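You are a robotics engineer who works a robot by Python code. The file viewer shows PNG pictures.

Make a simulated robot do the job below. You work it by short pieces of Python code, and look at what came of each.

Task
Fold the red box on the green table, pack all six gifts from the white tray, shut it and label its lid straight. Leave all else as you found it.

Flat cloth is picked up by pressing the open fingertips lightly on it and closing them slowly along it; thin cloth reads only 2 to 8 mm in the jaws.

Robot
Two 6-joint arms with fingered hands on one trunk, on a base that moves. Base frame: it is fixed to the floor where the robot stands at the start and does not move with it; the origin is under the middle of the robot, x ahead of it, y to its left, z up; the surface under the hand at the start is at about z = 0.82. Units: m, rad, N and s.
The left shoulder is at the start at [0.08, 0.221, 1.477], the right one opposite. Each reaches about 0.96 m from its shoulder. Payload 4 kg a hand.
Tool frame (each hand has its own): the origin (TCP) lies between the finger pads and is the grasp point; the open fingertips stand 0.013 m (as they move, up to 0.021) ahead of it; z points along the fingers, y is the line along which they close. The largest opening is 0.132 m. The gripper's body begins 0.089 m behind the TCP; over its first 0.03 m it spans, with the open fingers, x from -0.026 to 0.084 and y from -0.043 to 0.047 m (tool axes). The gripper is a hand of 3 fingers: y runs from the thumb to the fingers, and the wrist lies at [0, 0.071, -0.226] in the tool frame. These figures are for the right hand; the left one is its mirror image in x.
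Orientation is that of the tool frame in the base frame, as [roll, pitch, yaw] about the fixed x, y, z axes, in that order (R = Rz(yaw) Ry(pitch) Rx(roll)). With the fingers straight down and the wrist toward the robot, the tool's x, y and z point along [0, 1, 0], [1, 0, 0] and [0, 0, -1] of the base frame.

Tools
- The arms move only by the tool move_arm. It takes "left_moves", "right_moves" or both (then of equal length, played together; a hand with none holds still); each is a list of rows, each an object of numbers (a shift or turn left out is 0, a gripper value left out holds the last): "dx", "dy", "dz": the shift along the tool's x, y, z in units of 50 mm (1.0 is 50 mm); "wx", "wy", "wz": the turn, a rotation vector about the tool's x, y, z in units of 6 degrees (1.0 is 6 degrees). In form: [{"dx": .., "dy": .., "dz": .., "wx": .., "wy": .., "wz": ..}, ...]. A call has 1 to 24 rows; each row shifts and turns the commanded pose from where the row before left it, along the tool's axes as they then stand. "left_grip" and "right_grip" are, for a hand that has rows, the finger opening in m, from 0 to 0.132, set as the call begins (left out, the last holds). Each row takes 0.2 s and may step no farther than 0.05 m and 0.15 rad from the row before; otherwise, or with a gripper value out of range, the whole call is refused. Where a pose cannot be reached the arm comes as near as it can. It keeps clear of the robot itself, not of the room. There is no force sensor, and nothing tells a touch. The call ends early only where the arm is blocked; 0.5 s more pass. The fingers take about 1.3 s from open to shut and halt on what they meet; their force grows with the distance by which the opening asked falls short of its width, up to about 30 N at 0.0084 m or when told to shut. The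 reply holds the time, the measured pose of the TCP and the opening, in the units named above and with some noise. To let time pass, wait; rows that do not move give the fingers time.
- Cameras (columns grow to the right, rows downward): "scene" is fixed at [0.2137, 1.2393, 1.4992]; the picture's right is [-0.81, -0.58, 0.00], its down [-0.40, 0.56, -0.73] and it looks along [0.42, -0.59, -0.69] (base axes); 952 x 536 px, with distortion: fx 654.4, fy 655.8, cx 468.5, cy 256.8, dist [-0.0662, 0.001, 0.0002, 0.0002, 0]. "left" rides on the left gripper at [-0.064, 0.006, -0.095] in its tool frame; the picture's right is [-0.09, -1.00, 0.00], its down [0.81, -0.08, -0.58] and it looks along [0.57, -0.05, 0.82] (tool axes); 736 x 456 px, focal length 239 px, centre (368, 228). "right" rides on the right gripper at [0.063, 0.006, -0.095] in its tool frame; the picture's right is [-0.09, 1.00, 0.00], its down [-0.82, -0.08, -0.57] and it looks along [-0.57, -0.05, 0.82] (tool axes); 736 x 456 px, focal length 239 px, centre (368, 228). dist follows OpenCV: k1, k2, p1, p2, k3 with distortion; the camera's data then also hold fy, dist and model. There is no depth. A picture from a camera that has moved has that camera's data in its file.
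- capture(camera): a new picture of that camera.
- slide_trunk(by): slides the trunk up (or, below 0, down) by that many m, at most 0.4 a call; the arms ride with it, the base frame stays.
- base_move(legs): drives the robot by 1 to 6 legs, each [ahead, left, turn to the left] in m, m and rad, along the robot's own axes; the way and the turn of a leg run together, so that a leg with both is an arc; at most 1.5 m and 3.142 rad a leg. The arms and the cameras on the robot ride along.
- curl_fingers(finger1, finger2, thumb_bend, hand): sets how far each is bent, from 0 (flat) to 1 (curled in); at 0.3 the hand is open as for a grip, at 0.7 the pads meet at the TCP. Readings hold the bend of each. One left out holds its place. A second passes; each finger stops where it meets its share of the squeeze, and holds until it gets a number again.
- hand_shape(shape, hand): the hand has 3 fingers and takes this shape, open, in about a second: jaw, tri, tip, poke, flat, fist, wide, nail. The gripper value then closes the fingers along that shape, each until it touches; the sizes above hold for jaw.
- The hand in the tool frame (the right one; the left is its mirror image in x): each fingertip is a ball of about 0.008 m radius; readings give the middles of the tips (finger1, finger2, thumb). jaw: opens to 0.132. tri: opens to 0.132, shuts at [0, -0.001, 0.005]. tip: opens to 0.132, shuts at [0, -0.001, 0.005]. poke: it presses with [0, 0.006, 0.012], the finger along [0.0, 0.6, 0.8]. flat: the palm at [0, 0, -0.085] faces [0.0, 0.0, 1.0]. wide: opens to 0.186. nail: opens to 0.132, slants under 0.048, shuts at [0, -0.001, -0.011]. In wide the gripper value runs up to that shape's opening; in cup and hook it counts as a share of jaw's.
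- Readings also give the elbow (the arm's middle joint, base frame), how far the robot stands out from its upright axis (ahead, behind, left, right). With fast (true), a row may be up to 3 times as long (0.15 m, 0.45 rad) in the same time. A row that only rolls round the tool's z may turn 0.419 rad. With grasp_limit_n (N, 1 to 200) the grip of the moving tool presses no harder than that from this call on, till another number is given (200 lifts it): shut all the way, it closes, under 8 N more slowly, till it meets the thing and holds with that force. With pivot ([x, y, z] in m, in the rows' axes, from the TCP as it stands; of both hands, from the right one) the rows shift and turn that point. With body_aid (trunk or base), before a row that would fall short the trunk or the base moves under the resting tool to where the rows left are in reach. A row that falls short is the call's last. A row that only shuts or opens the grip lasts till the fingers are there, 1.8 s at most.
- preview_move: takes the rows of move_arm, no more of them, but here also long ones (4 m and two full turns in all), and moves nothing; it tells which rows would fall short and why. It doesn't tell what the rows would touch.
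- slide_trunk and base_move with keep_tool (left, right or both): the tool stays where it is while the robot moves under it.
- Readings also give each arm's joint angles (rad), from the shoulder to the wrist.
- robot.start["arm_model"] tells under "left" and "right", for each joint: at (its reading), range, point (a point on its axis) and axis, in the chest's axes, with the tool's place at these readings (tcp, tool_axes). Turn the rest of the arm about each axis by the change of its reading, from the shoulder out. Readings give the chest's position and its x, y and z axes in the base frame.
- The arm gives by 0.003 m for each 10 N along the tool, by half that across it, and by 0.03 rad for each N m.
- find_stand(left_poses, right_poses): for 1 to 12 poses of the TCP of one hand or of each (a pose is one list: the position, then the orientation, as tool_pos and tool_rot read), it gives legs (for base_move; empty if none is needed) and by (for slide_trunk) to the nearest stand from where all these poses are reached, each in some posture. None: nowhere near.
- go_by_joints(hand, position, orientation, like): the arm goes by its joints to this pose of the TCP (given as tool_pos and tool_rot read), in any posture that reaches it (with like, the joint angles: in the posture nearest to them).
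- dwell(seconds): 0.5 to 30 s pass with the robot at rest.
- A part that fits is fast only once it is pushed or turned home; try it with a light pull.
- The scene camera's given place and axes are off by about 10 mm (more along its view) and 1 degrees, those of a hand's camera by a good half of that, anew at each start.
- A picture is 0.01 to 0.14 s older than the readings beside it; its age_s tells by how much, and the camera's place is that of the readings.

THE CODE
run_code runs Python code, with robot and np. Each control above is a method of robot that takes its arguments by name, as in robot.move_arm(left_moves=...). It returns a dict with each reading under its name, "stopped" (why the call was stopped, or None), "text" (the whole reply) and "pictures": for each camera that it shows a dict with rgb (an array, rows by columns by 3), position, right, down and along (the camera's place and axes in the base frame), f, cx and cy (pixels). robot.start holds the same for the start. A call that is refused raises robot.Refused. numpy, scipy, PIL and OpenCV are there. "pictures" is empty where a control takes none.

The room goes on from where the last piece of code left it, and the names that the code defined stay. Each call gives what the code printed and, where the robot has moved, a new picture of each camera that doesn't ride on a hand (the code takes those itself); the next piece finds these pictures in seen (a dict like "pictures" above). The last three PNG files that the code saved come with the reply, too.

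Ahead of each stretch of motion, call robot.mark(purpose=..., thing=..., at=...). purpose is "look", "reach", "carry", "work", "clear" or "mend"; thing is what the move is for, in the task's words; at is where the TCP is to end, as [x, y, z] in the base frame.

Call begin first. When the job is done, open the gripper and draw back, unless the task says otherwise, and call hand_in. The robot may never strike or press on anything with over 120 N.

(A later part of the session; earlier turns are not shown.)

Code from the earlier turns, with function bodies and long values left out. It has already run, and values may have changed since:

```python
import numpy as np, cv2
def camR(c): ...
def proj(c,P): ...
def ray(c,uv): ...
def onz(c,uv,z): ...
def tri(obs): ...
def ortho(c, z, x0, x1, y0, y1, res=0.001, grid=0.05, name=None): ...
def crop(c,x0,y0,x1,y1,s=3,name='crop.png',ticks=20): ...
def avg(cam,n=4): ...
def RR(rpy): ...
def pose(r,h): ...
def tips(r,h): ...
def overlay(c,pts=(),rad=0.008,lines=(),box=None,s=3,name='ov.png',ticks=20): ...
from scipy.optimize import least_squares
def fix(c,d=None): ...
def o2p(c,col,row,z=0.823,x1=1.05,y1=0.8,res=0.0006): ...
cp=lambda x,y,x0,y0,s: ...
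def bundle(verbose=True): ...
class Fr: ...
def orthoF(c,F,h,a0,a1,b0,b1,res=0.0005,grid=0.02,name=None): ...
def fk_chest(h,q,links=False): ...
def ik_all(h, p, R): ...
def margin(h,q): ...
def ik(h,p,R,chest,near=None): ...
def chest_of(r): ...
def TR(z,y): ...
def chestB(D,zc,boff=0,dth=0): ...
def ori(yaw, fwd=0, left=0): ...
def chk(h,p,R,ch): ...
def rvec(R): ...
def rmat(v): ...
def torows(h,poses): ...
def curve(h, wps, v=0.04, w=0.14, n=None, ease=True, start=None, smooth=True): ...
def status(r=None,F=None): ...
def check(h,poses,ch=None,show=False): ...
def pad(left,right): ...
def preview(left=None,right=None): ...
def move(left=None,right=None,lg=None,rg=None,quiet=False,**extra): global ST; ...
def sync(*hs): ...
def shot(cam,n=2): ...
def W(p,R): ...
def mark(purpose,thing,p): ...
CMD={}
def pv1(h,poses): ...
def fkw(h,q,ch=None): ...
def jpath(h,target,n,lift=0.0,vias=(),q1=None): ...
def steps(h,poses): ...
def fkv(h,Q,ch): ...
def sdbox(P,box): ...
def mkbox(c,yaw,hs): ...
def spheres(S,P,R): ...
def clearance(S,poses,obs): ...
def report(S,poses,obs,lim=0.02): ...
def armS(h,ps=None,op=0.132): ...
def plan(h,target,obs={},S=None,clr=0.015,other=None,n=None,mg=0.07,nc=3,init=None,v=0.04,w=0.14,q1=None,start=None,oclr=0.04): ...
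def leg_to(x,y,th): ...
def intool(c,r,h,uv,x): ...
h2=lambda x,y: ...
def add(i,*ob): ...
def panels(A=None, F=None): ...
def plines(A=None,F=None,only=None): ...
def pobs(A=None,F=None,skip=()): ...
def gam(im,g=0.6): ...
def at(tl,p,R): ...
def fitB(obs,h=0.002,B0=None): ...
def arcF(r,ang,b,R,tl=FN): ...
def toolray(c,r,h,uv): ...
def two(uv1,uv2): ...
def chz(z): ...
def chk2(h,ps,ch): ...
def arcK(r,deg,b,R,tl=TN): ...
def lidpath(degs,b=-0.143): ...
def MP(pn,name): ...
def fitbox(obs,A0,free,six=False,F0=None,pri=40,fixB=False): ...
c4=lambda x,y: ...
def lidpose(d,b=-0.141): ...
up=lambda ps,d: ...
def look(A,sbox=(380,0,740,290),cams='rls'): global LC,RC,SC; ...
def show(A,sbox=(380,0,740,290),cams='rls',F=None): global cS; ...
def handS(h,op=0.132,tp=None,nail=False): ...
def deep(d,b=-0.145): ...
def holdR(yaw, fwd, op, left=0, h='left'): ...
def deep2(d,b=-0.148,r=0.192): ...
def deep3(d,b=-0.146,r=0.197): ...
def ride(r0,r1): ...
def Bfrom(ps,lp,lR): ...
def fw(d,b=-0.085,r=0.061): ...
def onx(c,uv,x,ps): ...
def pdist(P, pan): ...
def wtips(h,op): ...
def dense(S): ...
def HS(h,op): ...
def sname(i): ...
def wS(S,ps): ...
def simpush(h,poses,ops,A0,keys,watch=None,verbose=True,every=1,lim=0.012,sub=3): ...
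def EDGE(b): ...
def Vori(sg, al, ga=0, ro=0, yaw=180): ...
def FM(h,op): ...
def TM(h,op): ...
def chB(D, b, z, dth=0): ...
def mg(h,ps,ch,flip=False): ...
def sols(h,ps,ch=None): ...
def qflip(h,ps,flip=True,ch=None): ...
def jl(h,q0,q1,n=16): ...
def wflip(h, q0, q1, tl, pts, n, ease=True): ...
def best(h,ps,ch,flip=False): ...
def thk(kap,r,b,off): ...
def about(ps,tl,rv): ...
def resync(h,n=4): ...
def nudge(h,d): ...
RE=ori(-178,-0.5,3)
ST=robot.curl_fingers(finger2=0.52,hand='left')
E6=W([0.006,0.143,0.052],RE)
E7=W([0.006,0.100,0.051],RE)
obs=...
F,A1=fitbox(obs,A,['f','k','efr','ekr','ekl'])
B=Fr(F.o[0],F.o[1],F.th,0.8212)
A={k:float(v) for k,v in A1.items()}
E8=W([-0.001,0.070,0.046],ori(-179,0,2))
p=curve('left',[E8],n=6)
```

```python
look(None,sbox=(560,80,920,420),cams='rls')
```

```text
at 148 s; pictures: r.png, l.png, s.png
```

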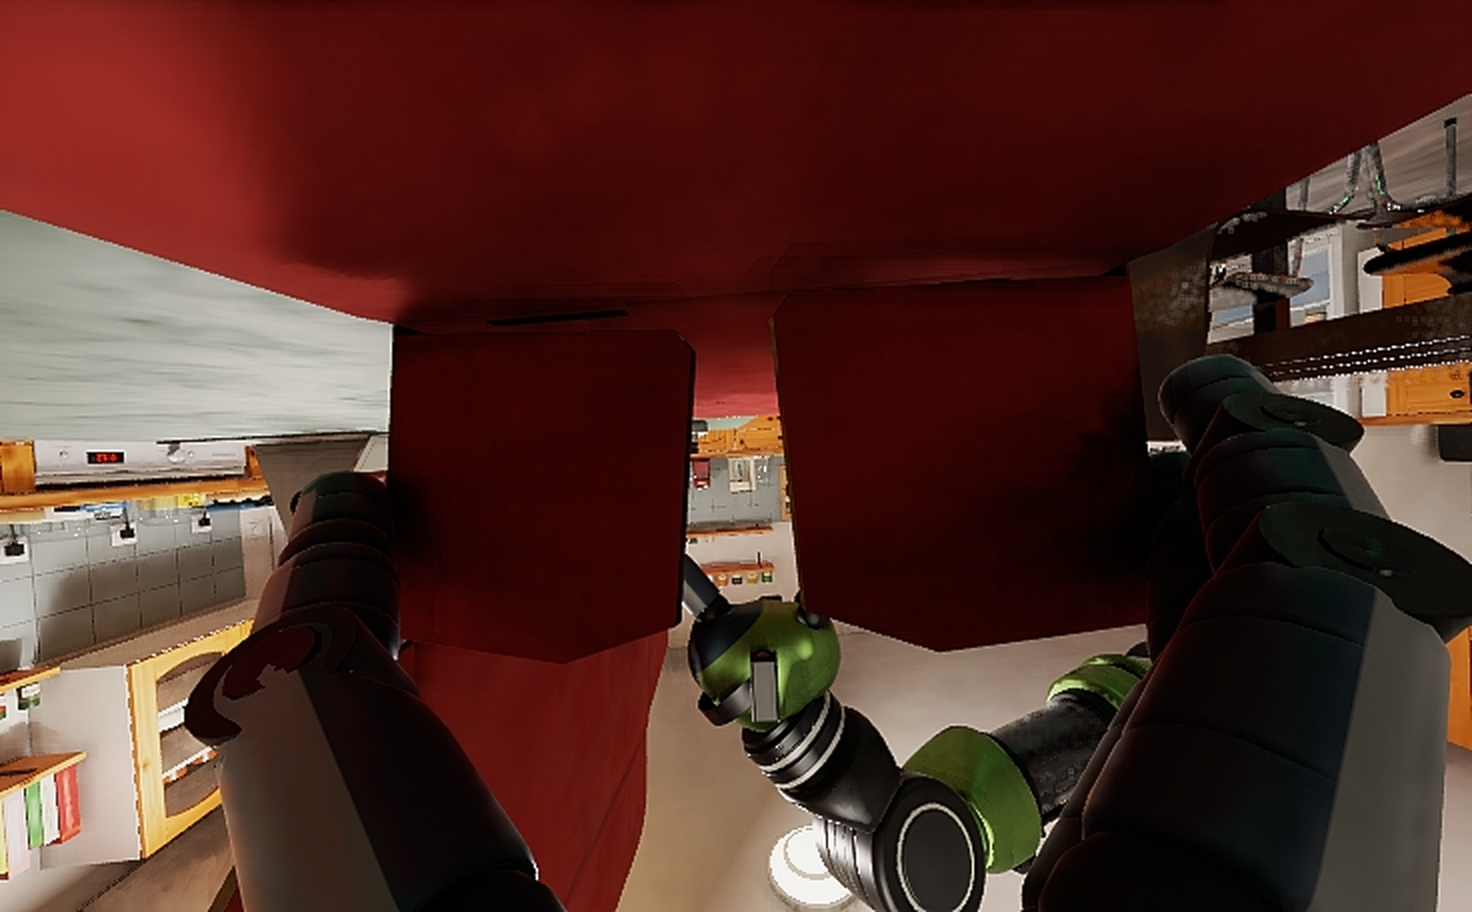

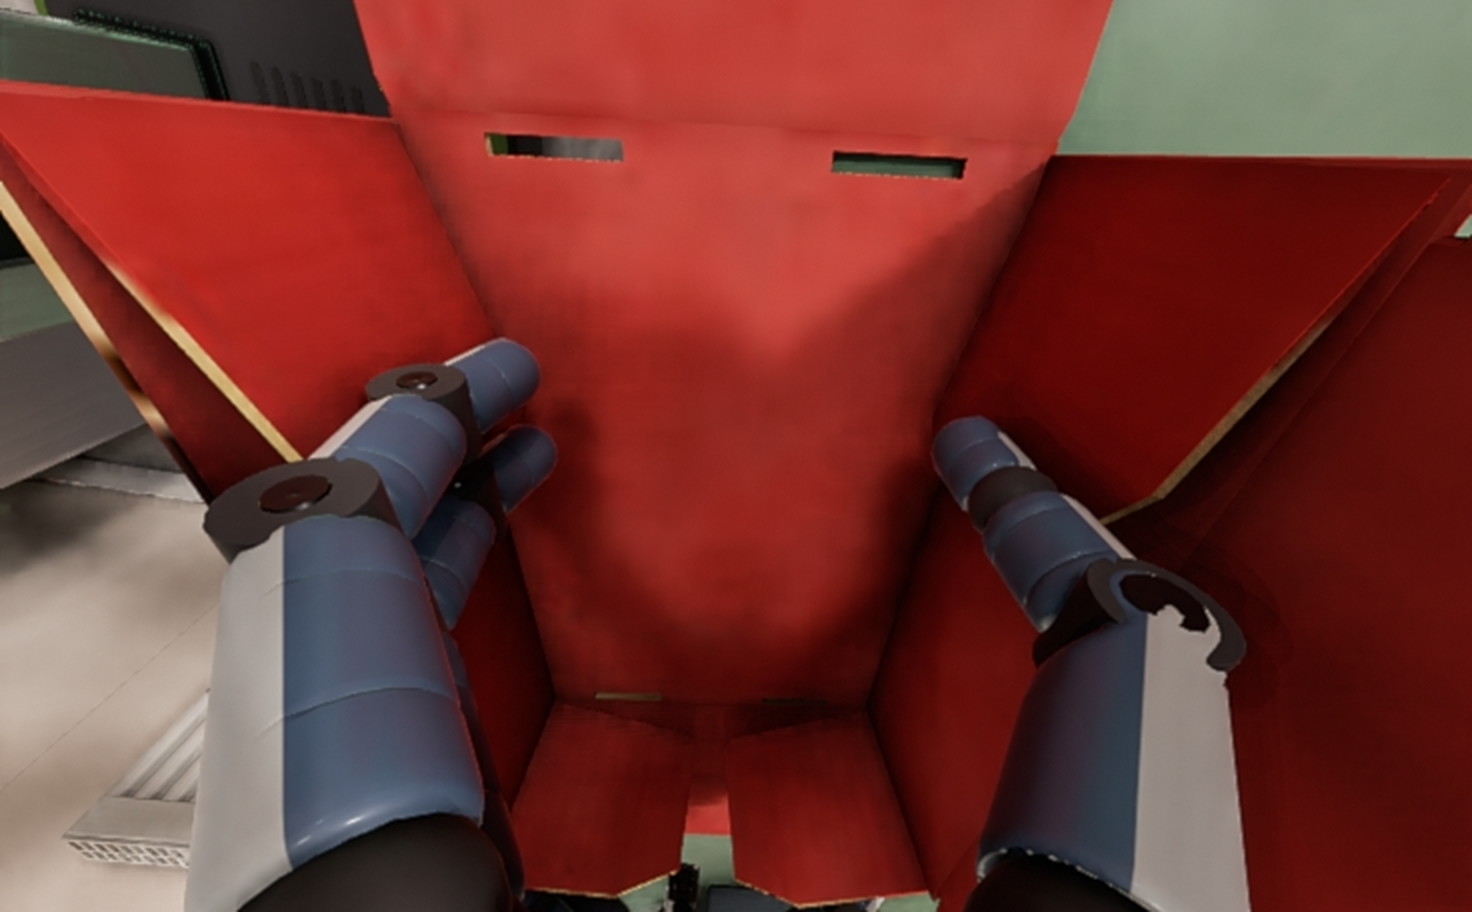

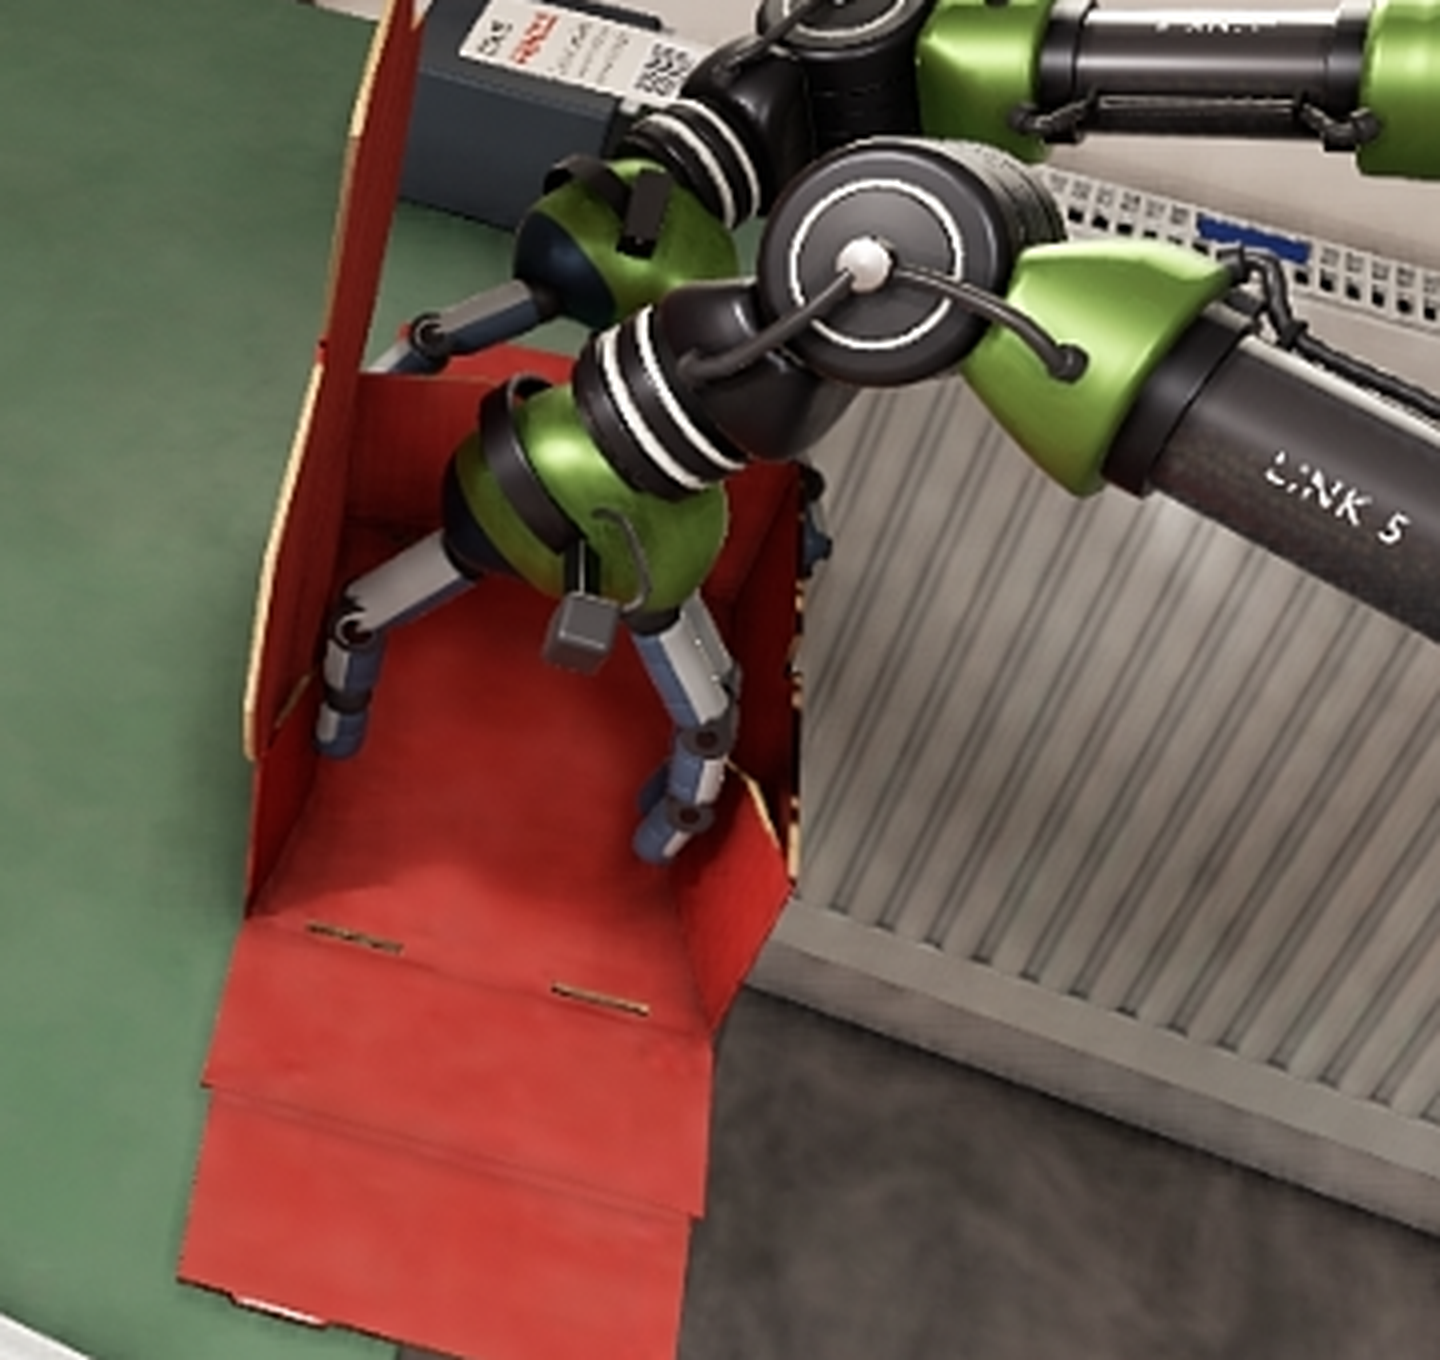

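```python
obs=[(LC,h2(554,147),'ln'),(LC,h2(899,165),'lf'),(SC,cS(601,1000),'ln'),(SC,cS(354,939),'lf'),(SC,cS(178,1277),('il',0.0775,-0.0755)),(LC,h2(628,696),'rn'),(RC,h2(558,318),'rf'),
(LC,h2(1160,497),('ekl',0.052,-0.072)),(RC,h2(940,651),('efr',0.052,-0.072)),(RC,h2(804,608),('efr',0.077,-0.059)),
(RC,h2(565,663),('ekr',0.052,0.072)),(RC,h2(677,624),('ekr',0.077,0.059)),(SC,cS(790,880),('front',0.078,-0.1215)),(SC,cS(324,352),('lid',0.158,0.1135)),(SC,cS(752,778),('efl',0.052,0.072))]
F,A1=fitbox(obs,A,['f','k','efr','ekr','ekl','efl'])
B=Fr(F.o[0],F.o[1],F.th,0.8212); A={k:float(v) for k,v in A1.items()}
ST=robot.dwell(seconds=0.5)
status(); print(EDGE(np.array([-.28,0,.2,.28])))
```

```text
Fr(0.3485,0.4385,16.16 deg) h,roll,pitch 0.0 [-0. -0.] {'k': 82.5, 'lid': 3.5, 'f': 86.9, 'efr': 70.1, 'ekr': 77.2, 'efl': 164.1, 'ekl': 169.6}
  res [0.6 0.5 0.7 0.9 0.7 1.  0.2 0.9 1.1 1.6 1.2 1.1 0.5 1.5 1.5]
left tcp [0.0084 0.0612 0.0445] err [ 0.3  0.7 -1.5] [0.3 0.4 0.2] open 0.1045 wide q [-0.35  0.18  1.44 -0.37 -1.02 -2.6 ]
   tips [[-0.0504, 0.0762, 0.0388], [-0.0498, 0.0519, 0.0381], [0.0671, 0.0587, 0.0398]]
right tcp [-0.0024 -0.1129  0.0364] err [-0.9  0.1  0.1] [ 0.2  0.1 -0.2] open 0.1757 wide q [ 0.14  0.29  0.96 -1.87  0.96 -0.53]
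   tips [[-0.0969, -0.1232, 0.0288], [-0.0979, -0.1095, 0.0491], [0.0958, -0.1272, 0.0449]]
t 148.3 stopped None chest z 1.4768
[-0.0844 -0.0408 -0.0097  0.0028]
at 148 s; pictures: scene
```

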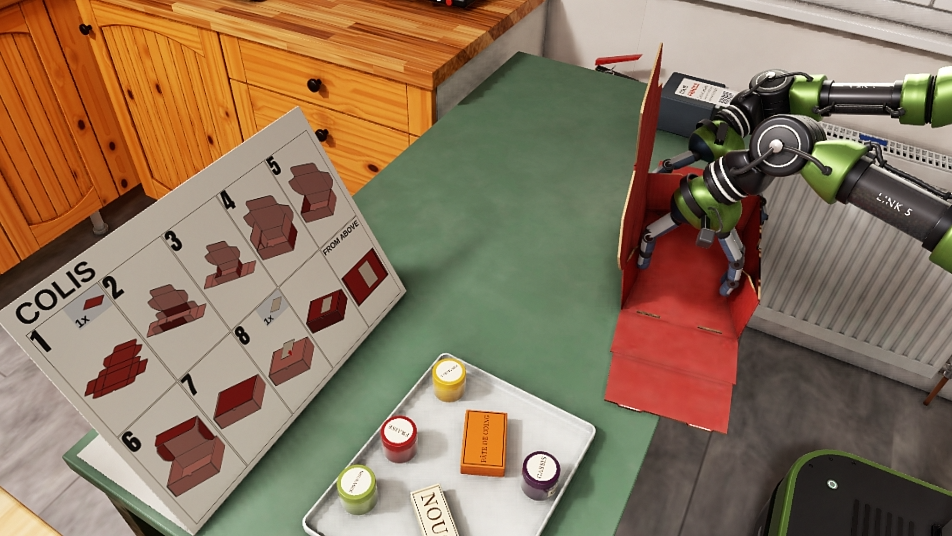

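```python
tp=wtips('right',0.178)
VG=at((tp[1]+tp[2])/2,[0.002,-0.1105,0.047],Vori(1,56,1.5,1.0))
print(best('right',VG,chest_of(ST),True),steps('right',[VG]))
Lp=up(CMD['left'],-0.0325)
pl=curve('left',[Lp],n=5); 
pr=[CMD['right']]*5+curve('right',[VG],n=5); pl+=[Lp]*5
mark('mend','hold on the walls of the red box',VG[0])
move(left=pl,right=pr)
print(ST['left_bend'],ST['right_bend'])
A.update(k=86,f=87)
look(A,sbox=(560,80,920,420),cams='rls')
```

```text
[ 0.13  0.35  0.86 -1.86  0.98 -0.58] m=0.82 (np.float64(0.007570837149158545), np.float64(0.056072506678540766))
left tcp [0.0093 0.0622 0.0157] err [1.2 1.6 2.2] [0.1 0.5 0.4] open 0.1017 wide q [-0.35  0.19  1.35 -0.39 -0.94 -2.56]
   tips [[-0.0506, 0.0764, 0.0112], [-0.05, 0.0524, 0.0109], [0.0669, 0.0606, 0.0102]]
right tcp [ 0.0032 -0.1084  0.0362] err [ 1.7 -2.3 -0.6] [ 0.2 -0.  -0.9] open 0.1774 wide q [ 0.13  0.33  0.9  -1.86  0.98 -0.56]
   tips [[-0.0907, -0.1228, 0.0285], [-0.0923, -0.1092, 0.0488], [0.1036, -0.1185, 0.0456]]
t 150.9 stopped None chest z 1.4762
[0.39, 0.39, 0.4] [0.11, 0.1, 0.23]
at 151 s; pictures: scene, r.png, l.png, s.png
```

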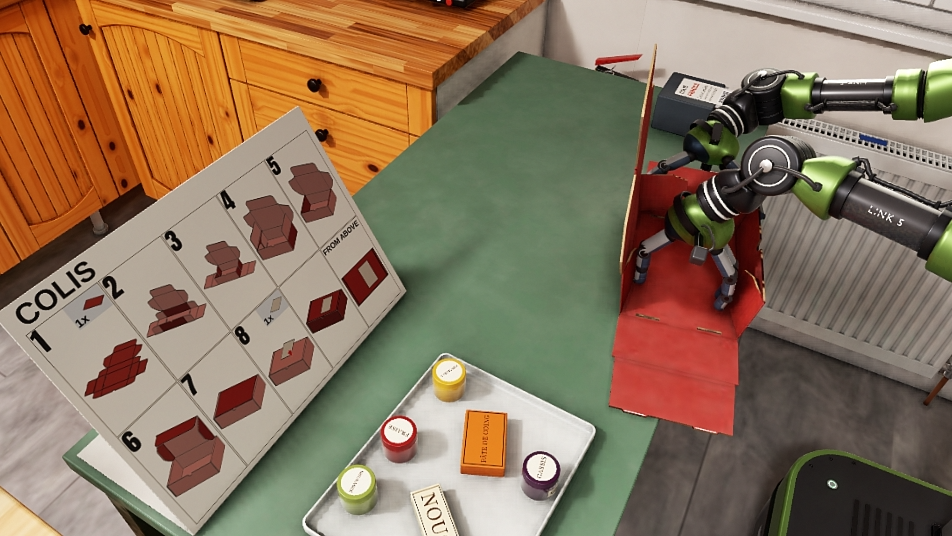

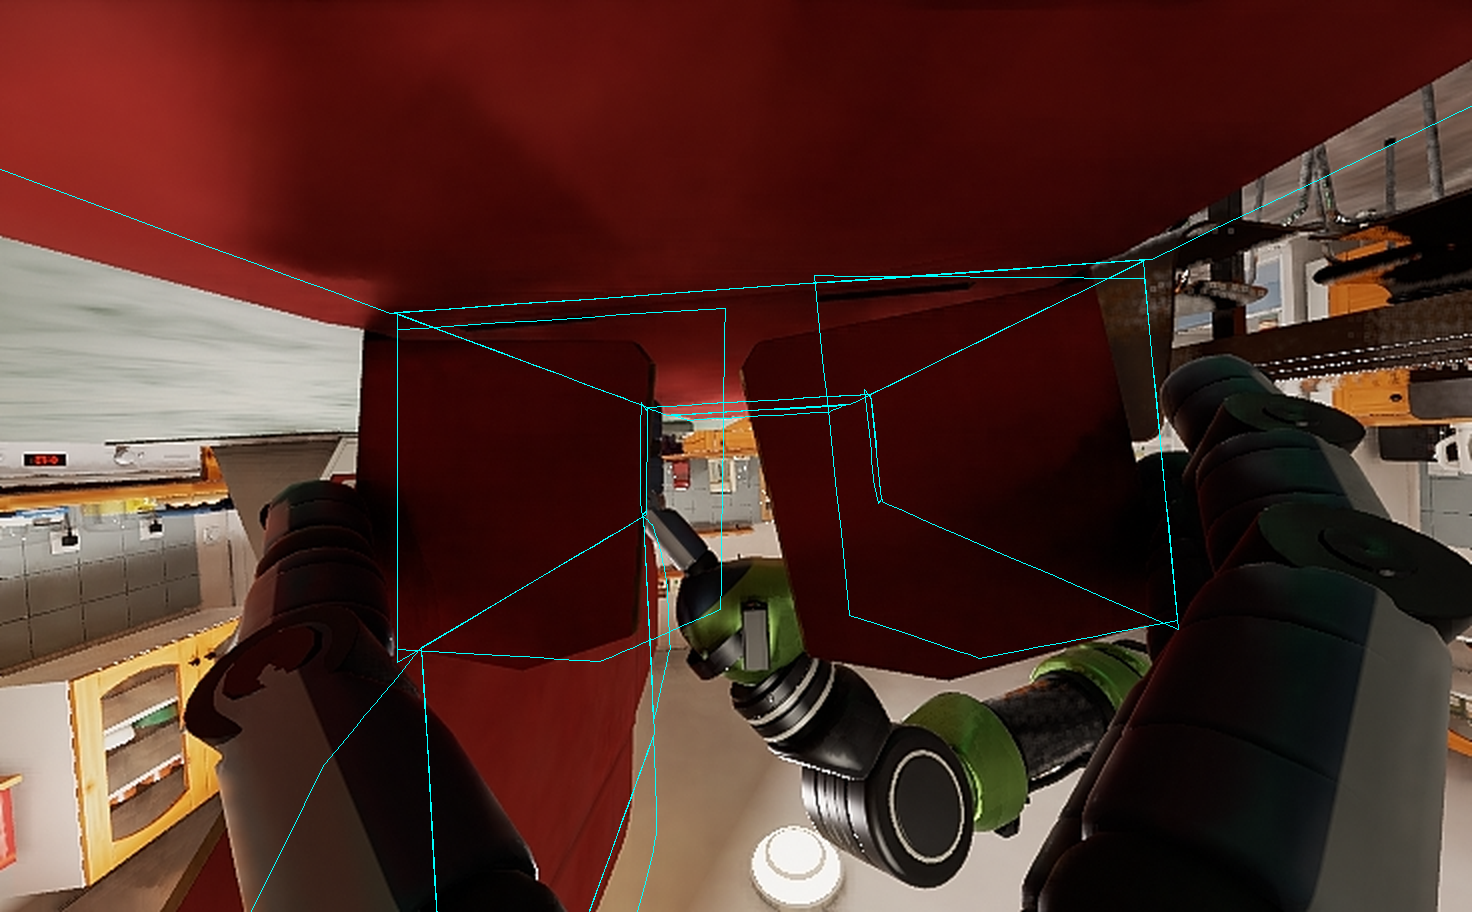

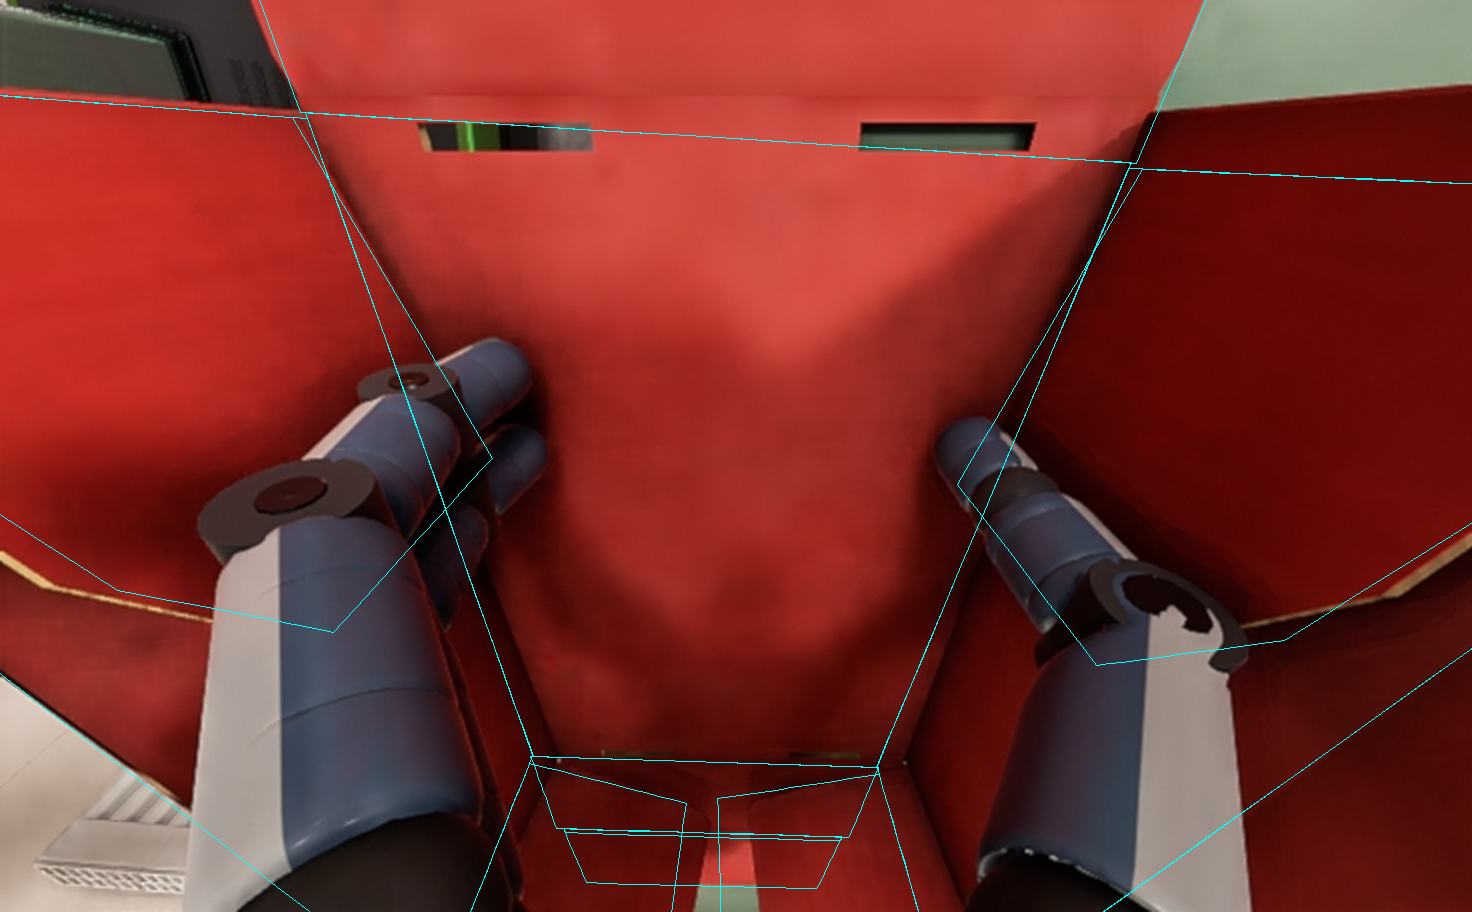

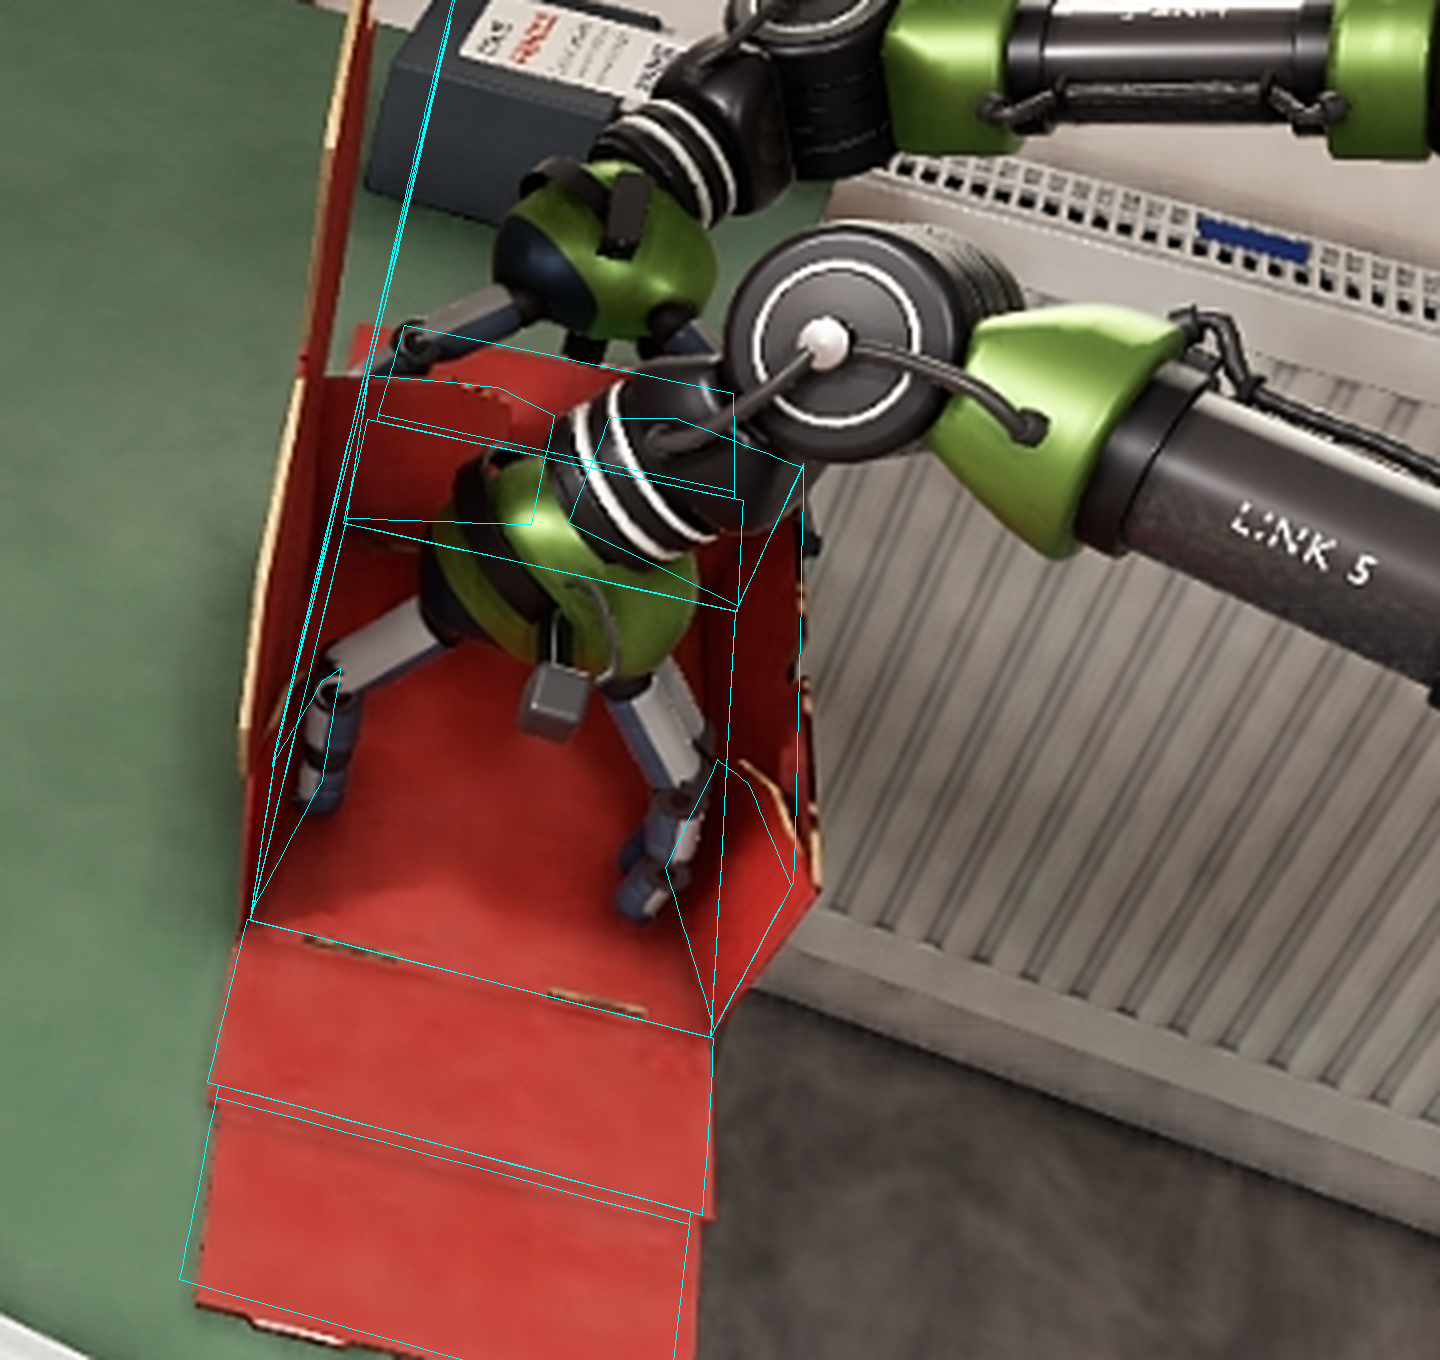

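```python
obs=[(LC,h2(507,137),'ln'),(LC,h2(947,137),'lf'),(SC,cS(596,1003),'ln'),(SC,cS(350,950),'lf'),(SC,cS(196,1303),('il',0.0775,-0.0755)),(RC,h2(895,292),'rn'),(RC,h2(530,326),'rf'),
(LC,h2(1395,597),('ekl',0.052,-0.072)),(RC,h2(948,679),('efr',0.052,-0.072)),(RC,h2(806,656),('efr',0.077,-0.059)),(LC,h2(52,585),('efl',0.052,0.072)),
(RC,h2(528,670),('ekr',0.052,0.072)),(RC,h2(636,637),('ekr',0.077,0.059)),(SC,cS(818,888),('front',0.078,-0.1215)),(SC,cS(304,362),('lid',0.158,0.1135))]
F,A1=fitbox(obs,A,['f','k','efr','ekr','ekl','efl'])
B=Fr(F.o[0],F.o[1],F.th,0.8212); A={k:float(v) for k,v in A1.items()}
status(); print(EDGE(np.array([-.28,0,.2,.28])))
```

```text
Fr(0.3536,0.4443,18.97 deg) h,roll,pitch 0.0 [-0. -0.] {'k': 81.4, 'lid': 3.5, 'f': 80.3, 'efr': 69.8, 'ekr': 77.4, 'efl': 165.4, 'ekl': 167.5}
  res [1.7 2.5 1.3 0.9 1.  1.1 2.7 2.  0.7 3.3 3.7 2.8 3.9 0.5 0.7]
left tcp [0.0056 0.0579 0.0157] err [1.3 1.6 2.2] [0.2 0.5 0.4] open 0.1017 wide q [-0.35  0.19  1.35 -0.39 -0.94 -2.56]
   tips [[-0.0535, 0.075, 0.0112], [-0.054, 0.051, 0.0109], [0.0631, 0.0534, 0.0102]]
right tcp [-0.0088 -0.1123  0.0362] err [ 1.6 -2.4 -0.6] [ 0.2 -0.  -0.9] open 0.1774 wide q [ 0.13  0.33  0.9  -1.86  0.98 -0.56]
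   tips [[-0.1033, -0.122, 0.0285], [-0.1042, -0.1083, 0.0488], [0.091, -0.1273, 0.0456]]
t 150.9 stopped None chest z 1.4762
[-0.1048 -0.0471 -0.0058  0.0107]
at 151 s; pictures: none, as the robot has not moved
```

```python
tp=wtips('right',0.178)
def Vfrom(pf2,pth,al=56):
    # pose with finger2's tip at pf2 and the thumb toward pth
    def res(x):
        ps=at(tp[1],pf2,Vori(1,al,x[0],x[1])); return (B.l(ps[0]+ps[1]@tp[2])-pth)[1:]
    x=least_squares(res,[0,0]).x; return at(tp[1],pf2,Vori(1,al,*x))
print(np.round([B.l(CMD['right'][0]+CMD['right'][1]@t) for t in tp],4))
G1=Vfrom([-0.099,-0.1085,0.051],[0.095,-0.1200,0.035],55)
G2=Vfrom([-0.096,-0.1085,0.053],[0.097,-0.1130,0.022],54)
G3=Vfrom([-0.096,-0.1090,0.052],[0.100,-0.1075,0.041],55)
pr=curve('right',[G1,G2],n=5)+curve('right',[G3],n=4,start=G2)
for K in (G1,G2,G3): print(np.round([B.l(K[0]+K[1]@t) for t in tp],4).tolist(),best('right',K,chest_of(ST),True))
simpush('right',pr,0.178,dict(A,k=60,f=60,efr=100,ekr=100),[],lim=0.015,every=2);
L1=up(about(CMD['left'],FM('left',.104),[-0.035,0,0]),-0.004)
pl=curve('left',[L1],n=3); pl+=[L1]*len(pr); pr=[CMD['right']]*3+pr
```

```text
[[-0.107  -0.1217  0.0301]
 [-0.1071 -0.1083  0.05  ]
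 [ 0.0868 -0.1203  0.044 ]]
[[-0.1, -0.1222, 0.0314], [-0.099, -0.1085, 0.051], [0.0944, -0.12, 0.035]] [ 0.11  0.39  0.81 -1.92  0.97 -0.53] m=0.78
[[-0.0979, -0.1226, 0.0337], [-0.096, -0.1085, 0.053], [0.0958, -0.113, 0.022]] [ 0.09  0.46  0.7  -1.98  0.99 -0.5 ] m=0.67
[[-0.0955, -0.1228, 0.0323], [-0.096, -0.109, 0.052], [0.0981, -0.1075, 0.041]] [ 0.1   0.44  0.74 -1.89  1.01 -0.61] m=0.71
0 {} {} ['front:f1@0 -6', 'back:th@0 4', 'efr:f2@18 -8', 'ekr:th@0 -8']
2 {} {} ['front:f1@0 -7', 'back:th@0 -6', 'efr:f2@18 -8', 'ekr:th@7 -8']
4 {} {} ['front:f1@0 -6', 'back:th@3 -8', 'efr:f2@18 -8', 'ekr:th@15 -8', 'ir:cam 14', 'table:th@0 15']
6 {} {} ['front:f1@0 -6', 'back:th@0 -7', 'efr:f2@18 -8', 'ekr:th@18 -8']
8 {} {} ['front:f1@0 -5', 'back:th@0 -3', 'efr:f2@18 -8', 'ekr:th@22 -9']
at 151 s; pictures: none, as the robot has not moved
```

```python
mark('mend','hold on the walls of the red box',G3[0])
move(left=pl,right=pr)
print(ST['left_bend'],ST['right_bend'])
A.update(k=87,f=87)
look(A,sbox=(560,80,920,420),cams='rls')
```

```text
left tcp [0.0066 0.0576 0.0167] err [2.1 1.2 9.3] [-0.3 -1.5  0.6] open 0.1013 wide q [-0.35  0.19  1.34 -0.39 -0.94 -2.56]
   tips [[-0.0526, 0.0744, 0.0121], [-0.0543, 0.0503, 0.0105], [0.0631, 0.0537, 0.011]]
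right tcp [ 0.0011 -0.1086  0.0341] err [ 0.8 -4.5 -2.1] [ 0.2  1.  -1.3] open 0.1774 wide q [ 0.11  0.43  0.75 -1.9   1.   -0.58]
   tips [[-0.0929, -0.1245, 0.0308], [-0.0938, -0.1105, 0.051], [0.1019, -0.117, 0.0391]]
t 153.8 stopped None chest z 1.4771
[0.39, 0.39, 0.4] [0.11, 0.1, 0.23]
at 154 s; pictures: scene, r.png, l.png, s.png
```

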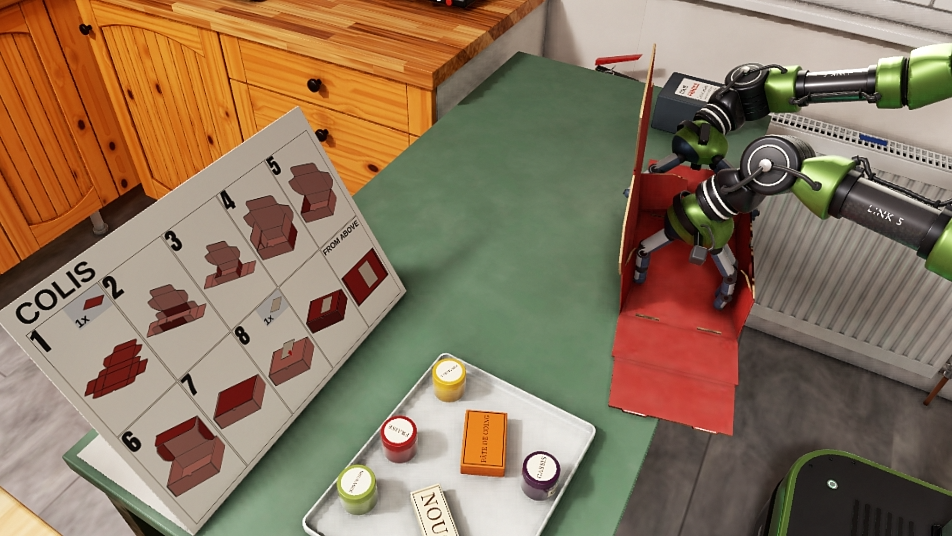

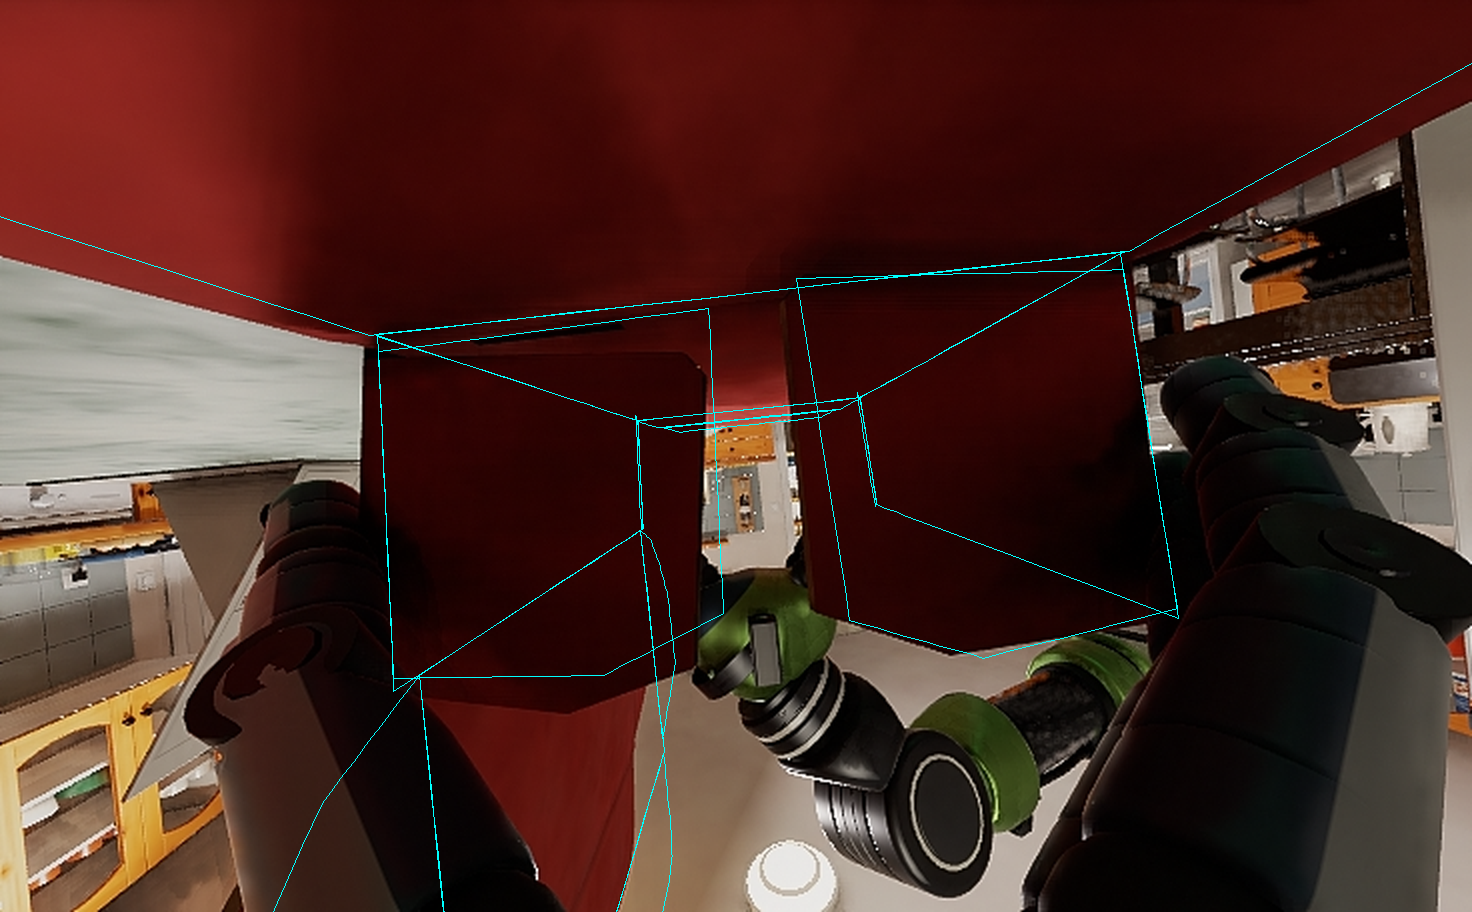

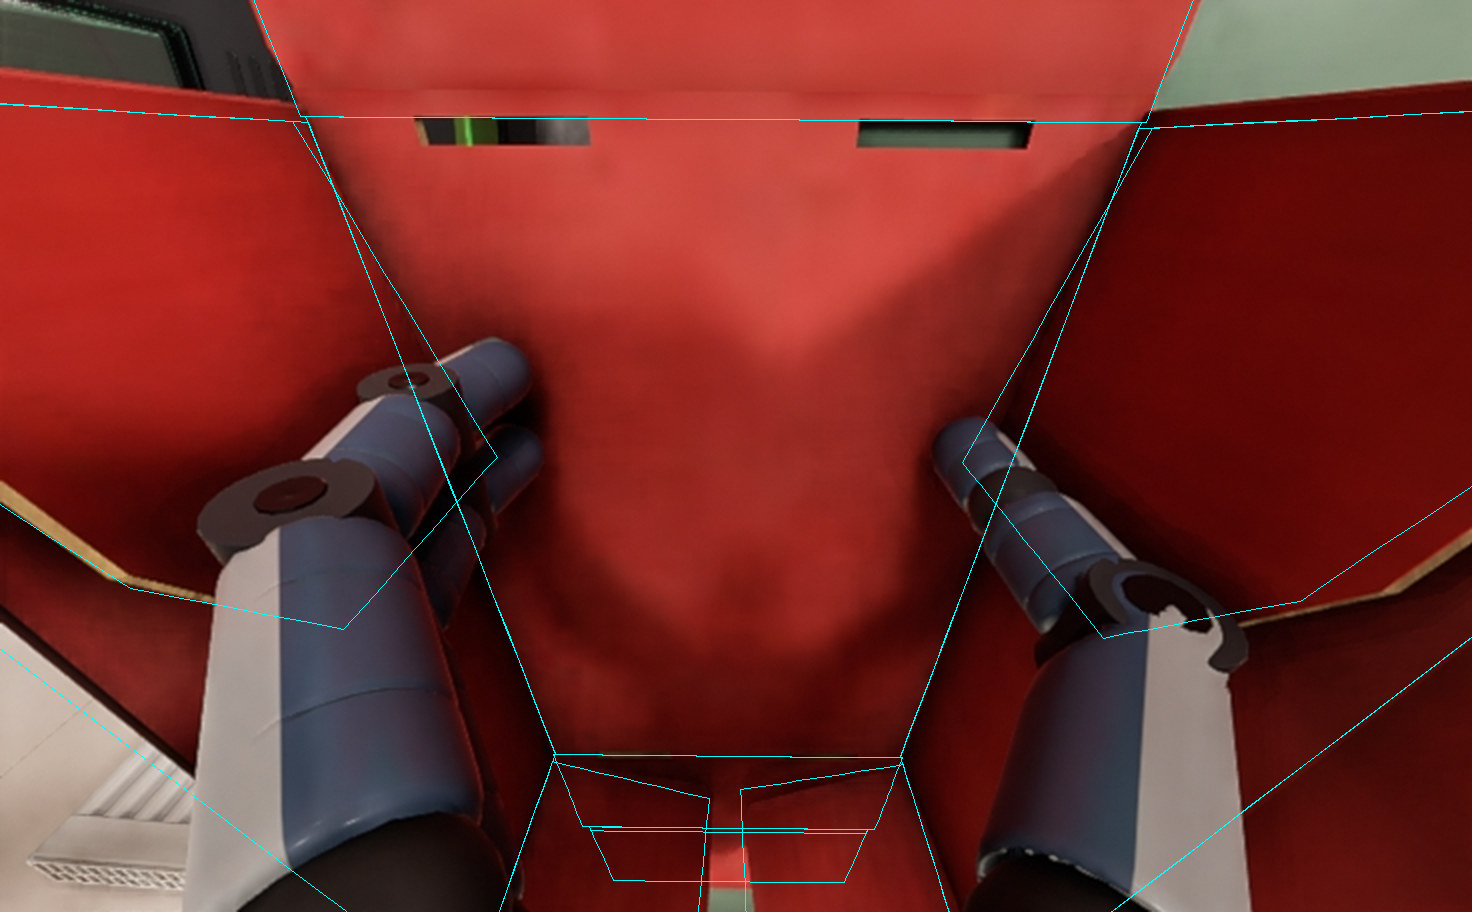

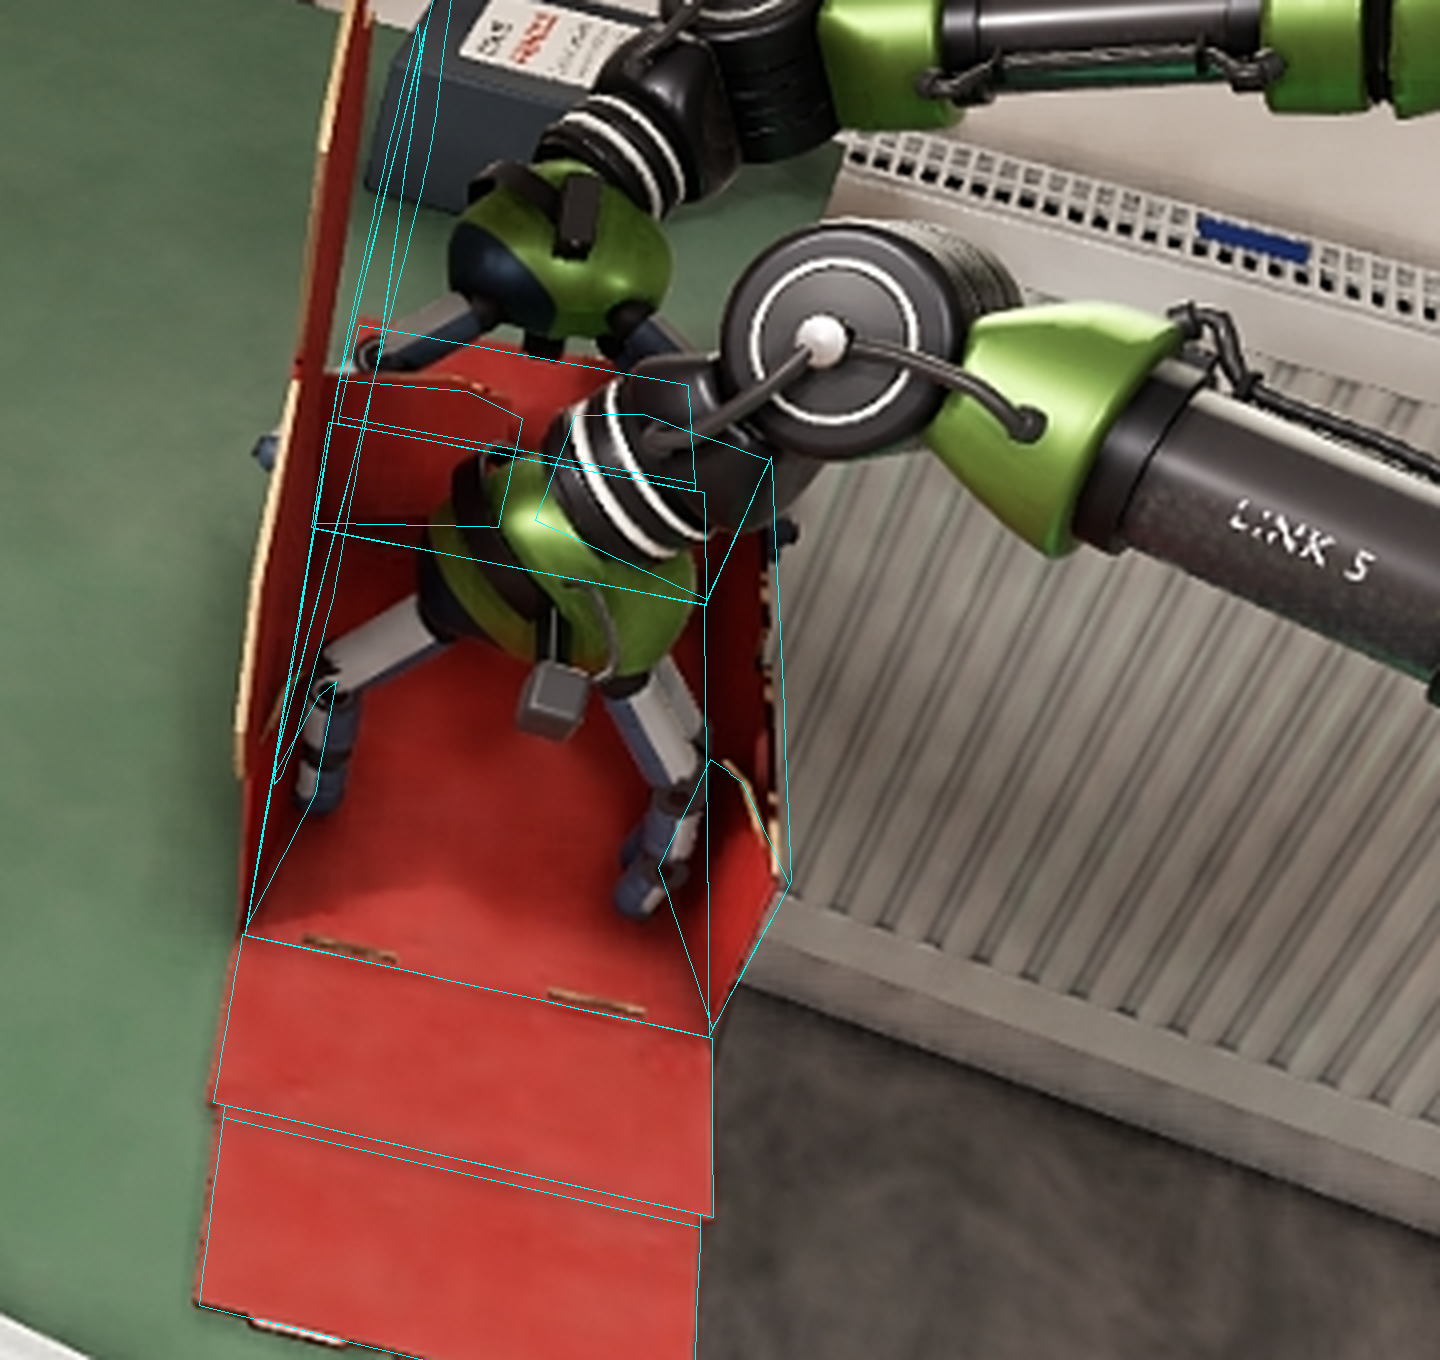

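```python
G4=Vfrom([-0.1005,-0.1095,0.052],[0.095,-0.1070,0.049],55)
mark('mend','hold on the walls of the red box',G4[0])
move(right=curve('right',[G4],n=4))
A.update(k=85,f=86)
look(A,sbox=(560,80,920,420),cams='rs')
```

```text
left tcp [0.0072 0.0564 0.0177] err [ 2.7  0.  10.3] [-0.4 -1.7  0.2] open 0.1012 wide q [-0.35  0.19  1.35 -0.38 -0.94 -2.57]
   tips [[-0.0518, 0.0736, 0.0129], [-0.0536, 0.0495, 0.0112], [0.0638, 0.0521, 0.0122]]
right tcp [-0.0021 -0.1082  0.0389] err [ 1.6 -4.2 -1.3] [-0.1  1.7 -1.5] open 0.1776 wide q [ 0.12  0.4   0.8  -1.89  1.01 -0.59]
   tips [[-0.0959, -0.1242, 0.0329], [-0.0974, -0.1102, 0.053], [0.1006, -0.1163, 0.0463]]
t 154.9 stopped None chest z 1.4771
at 155 s; pictures: scene, r.png, s.png
```

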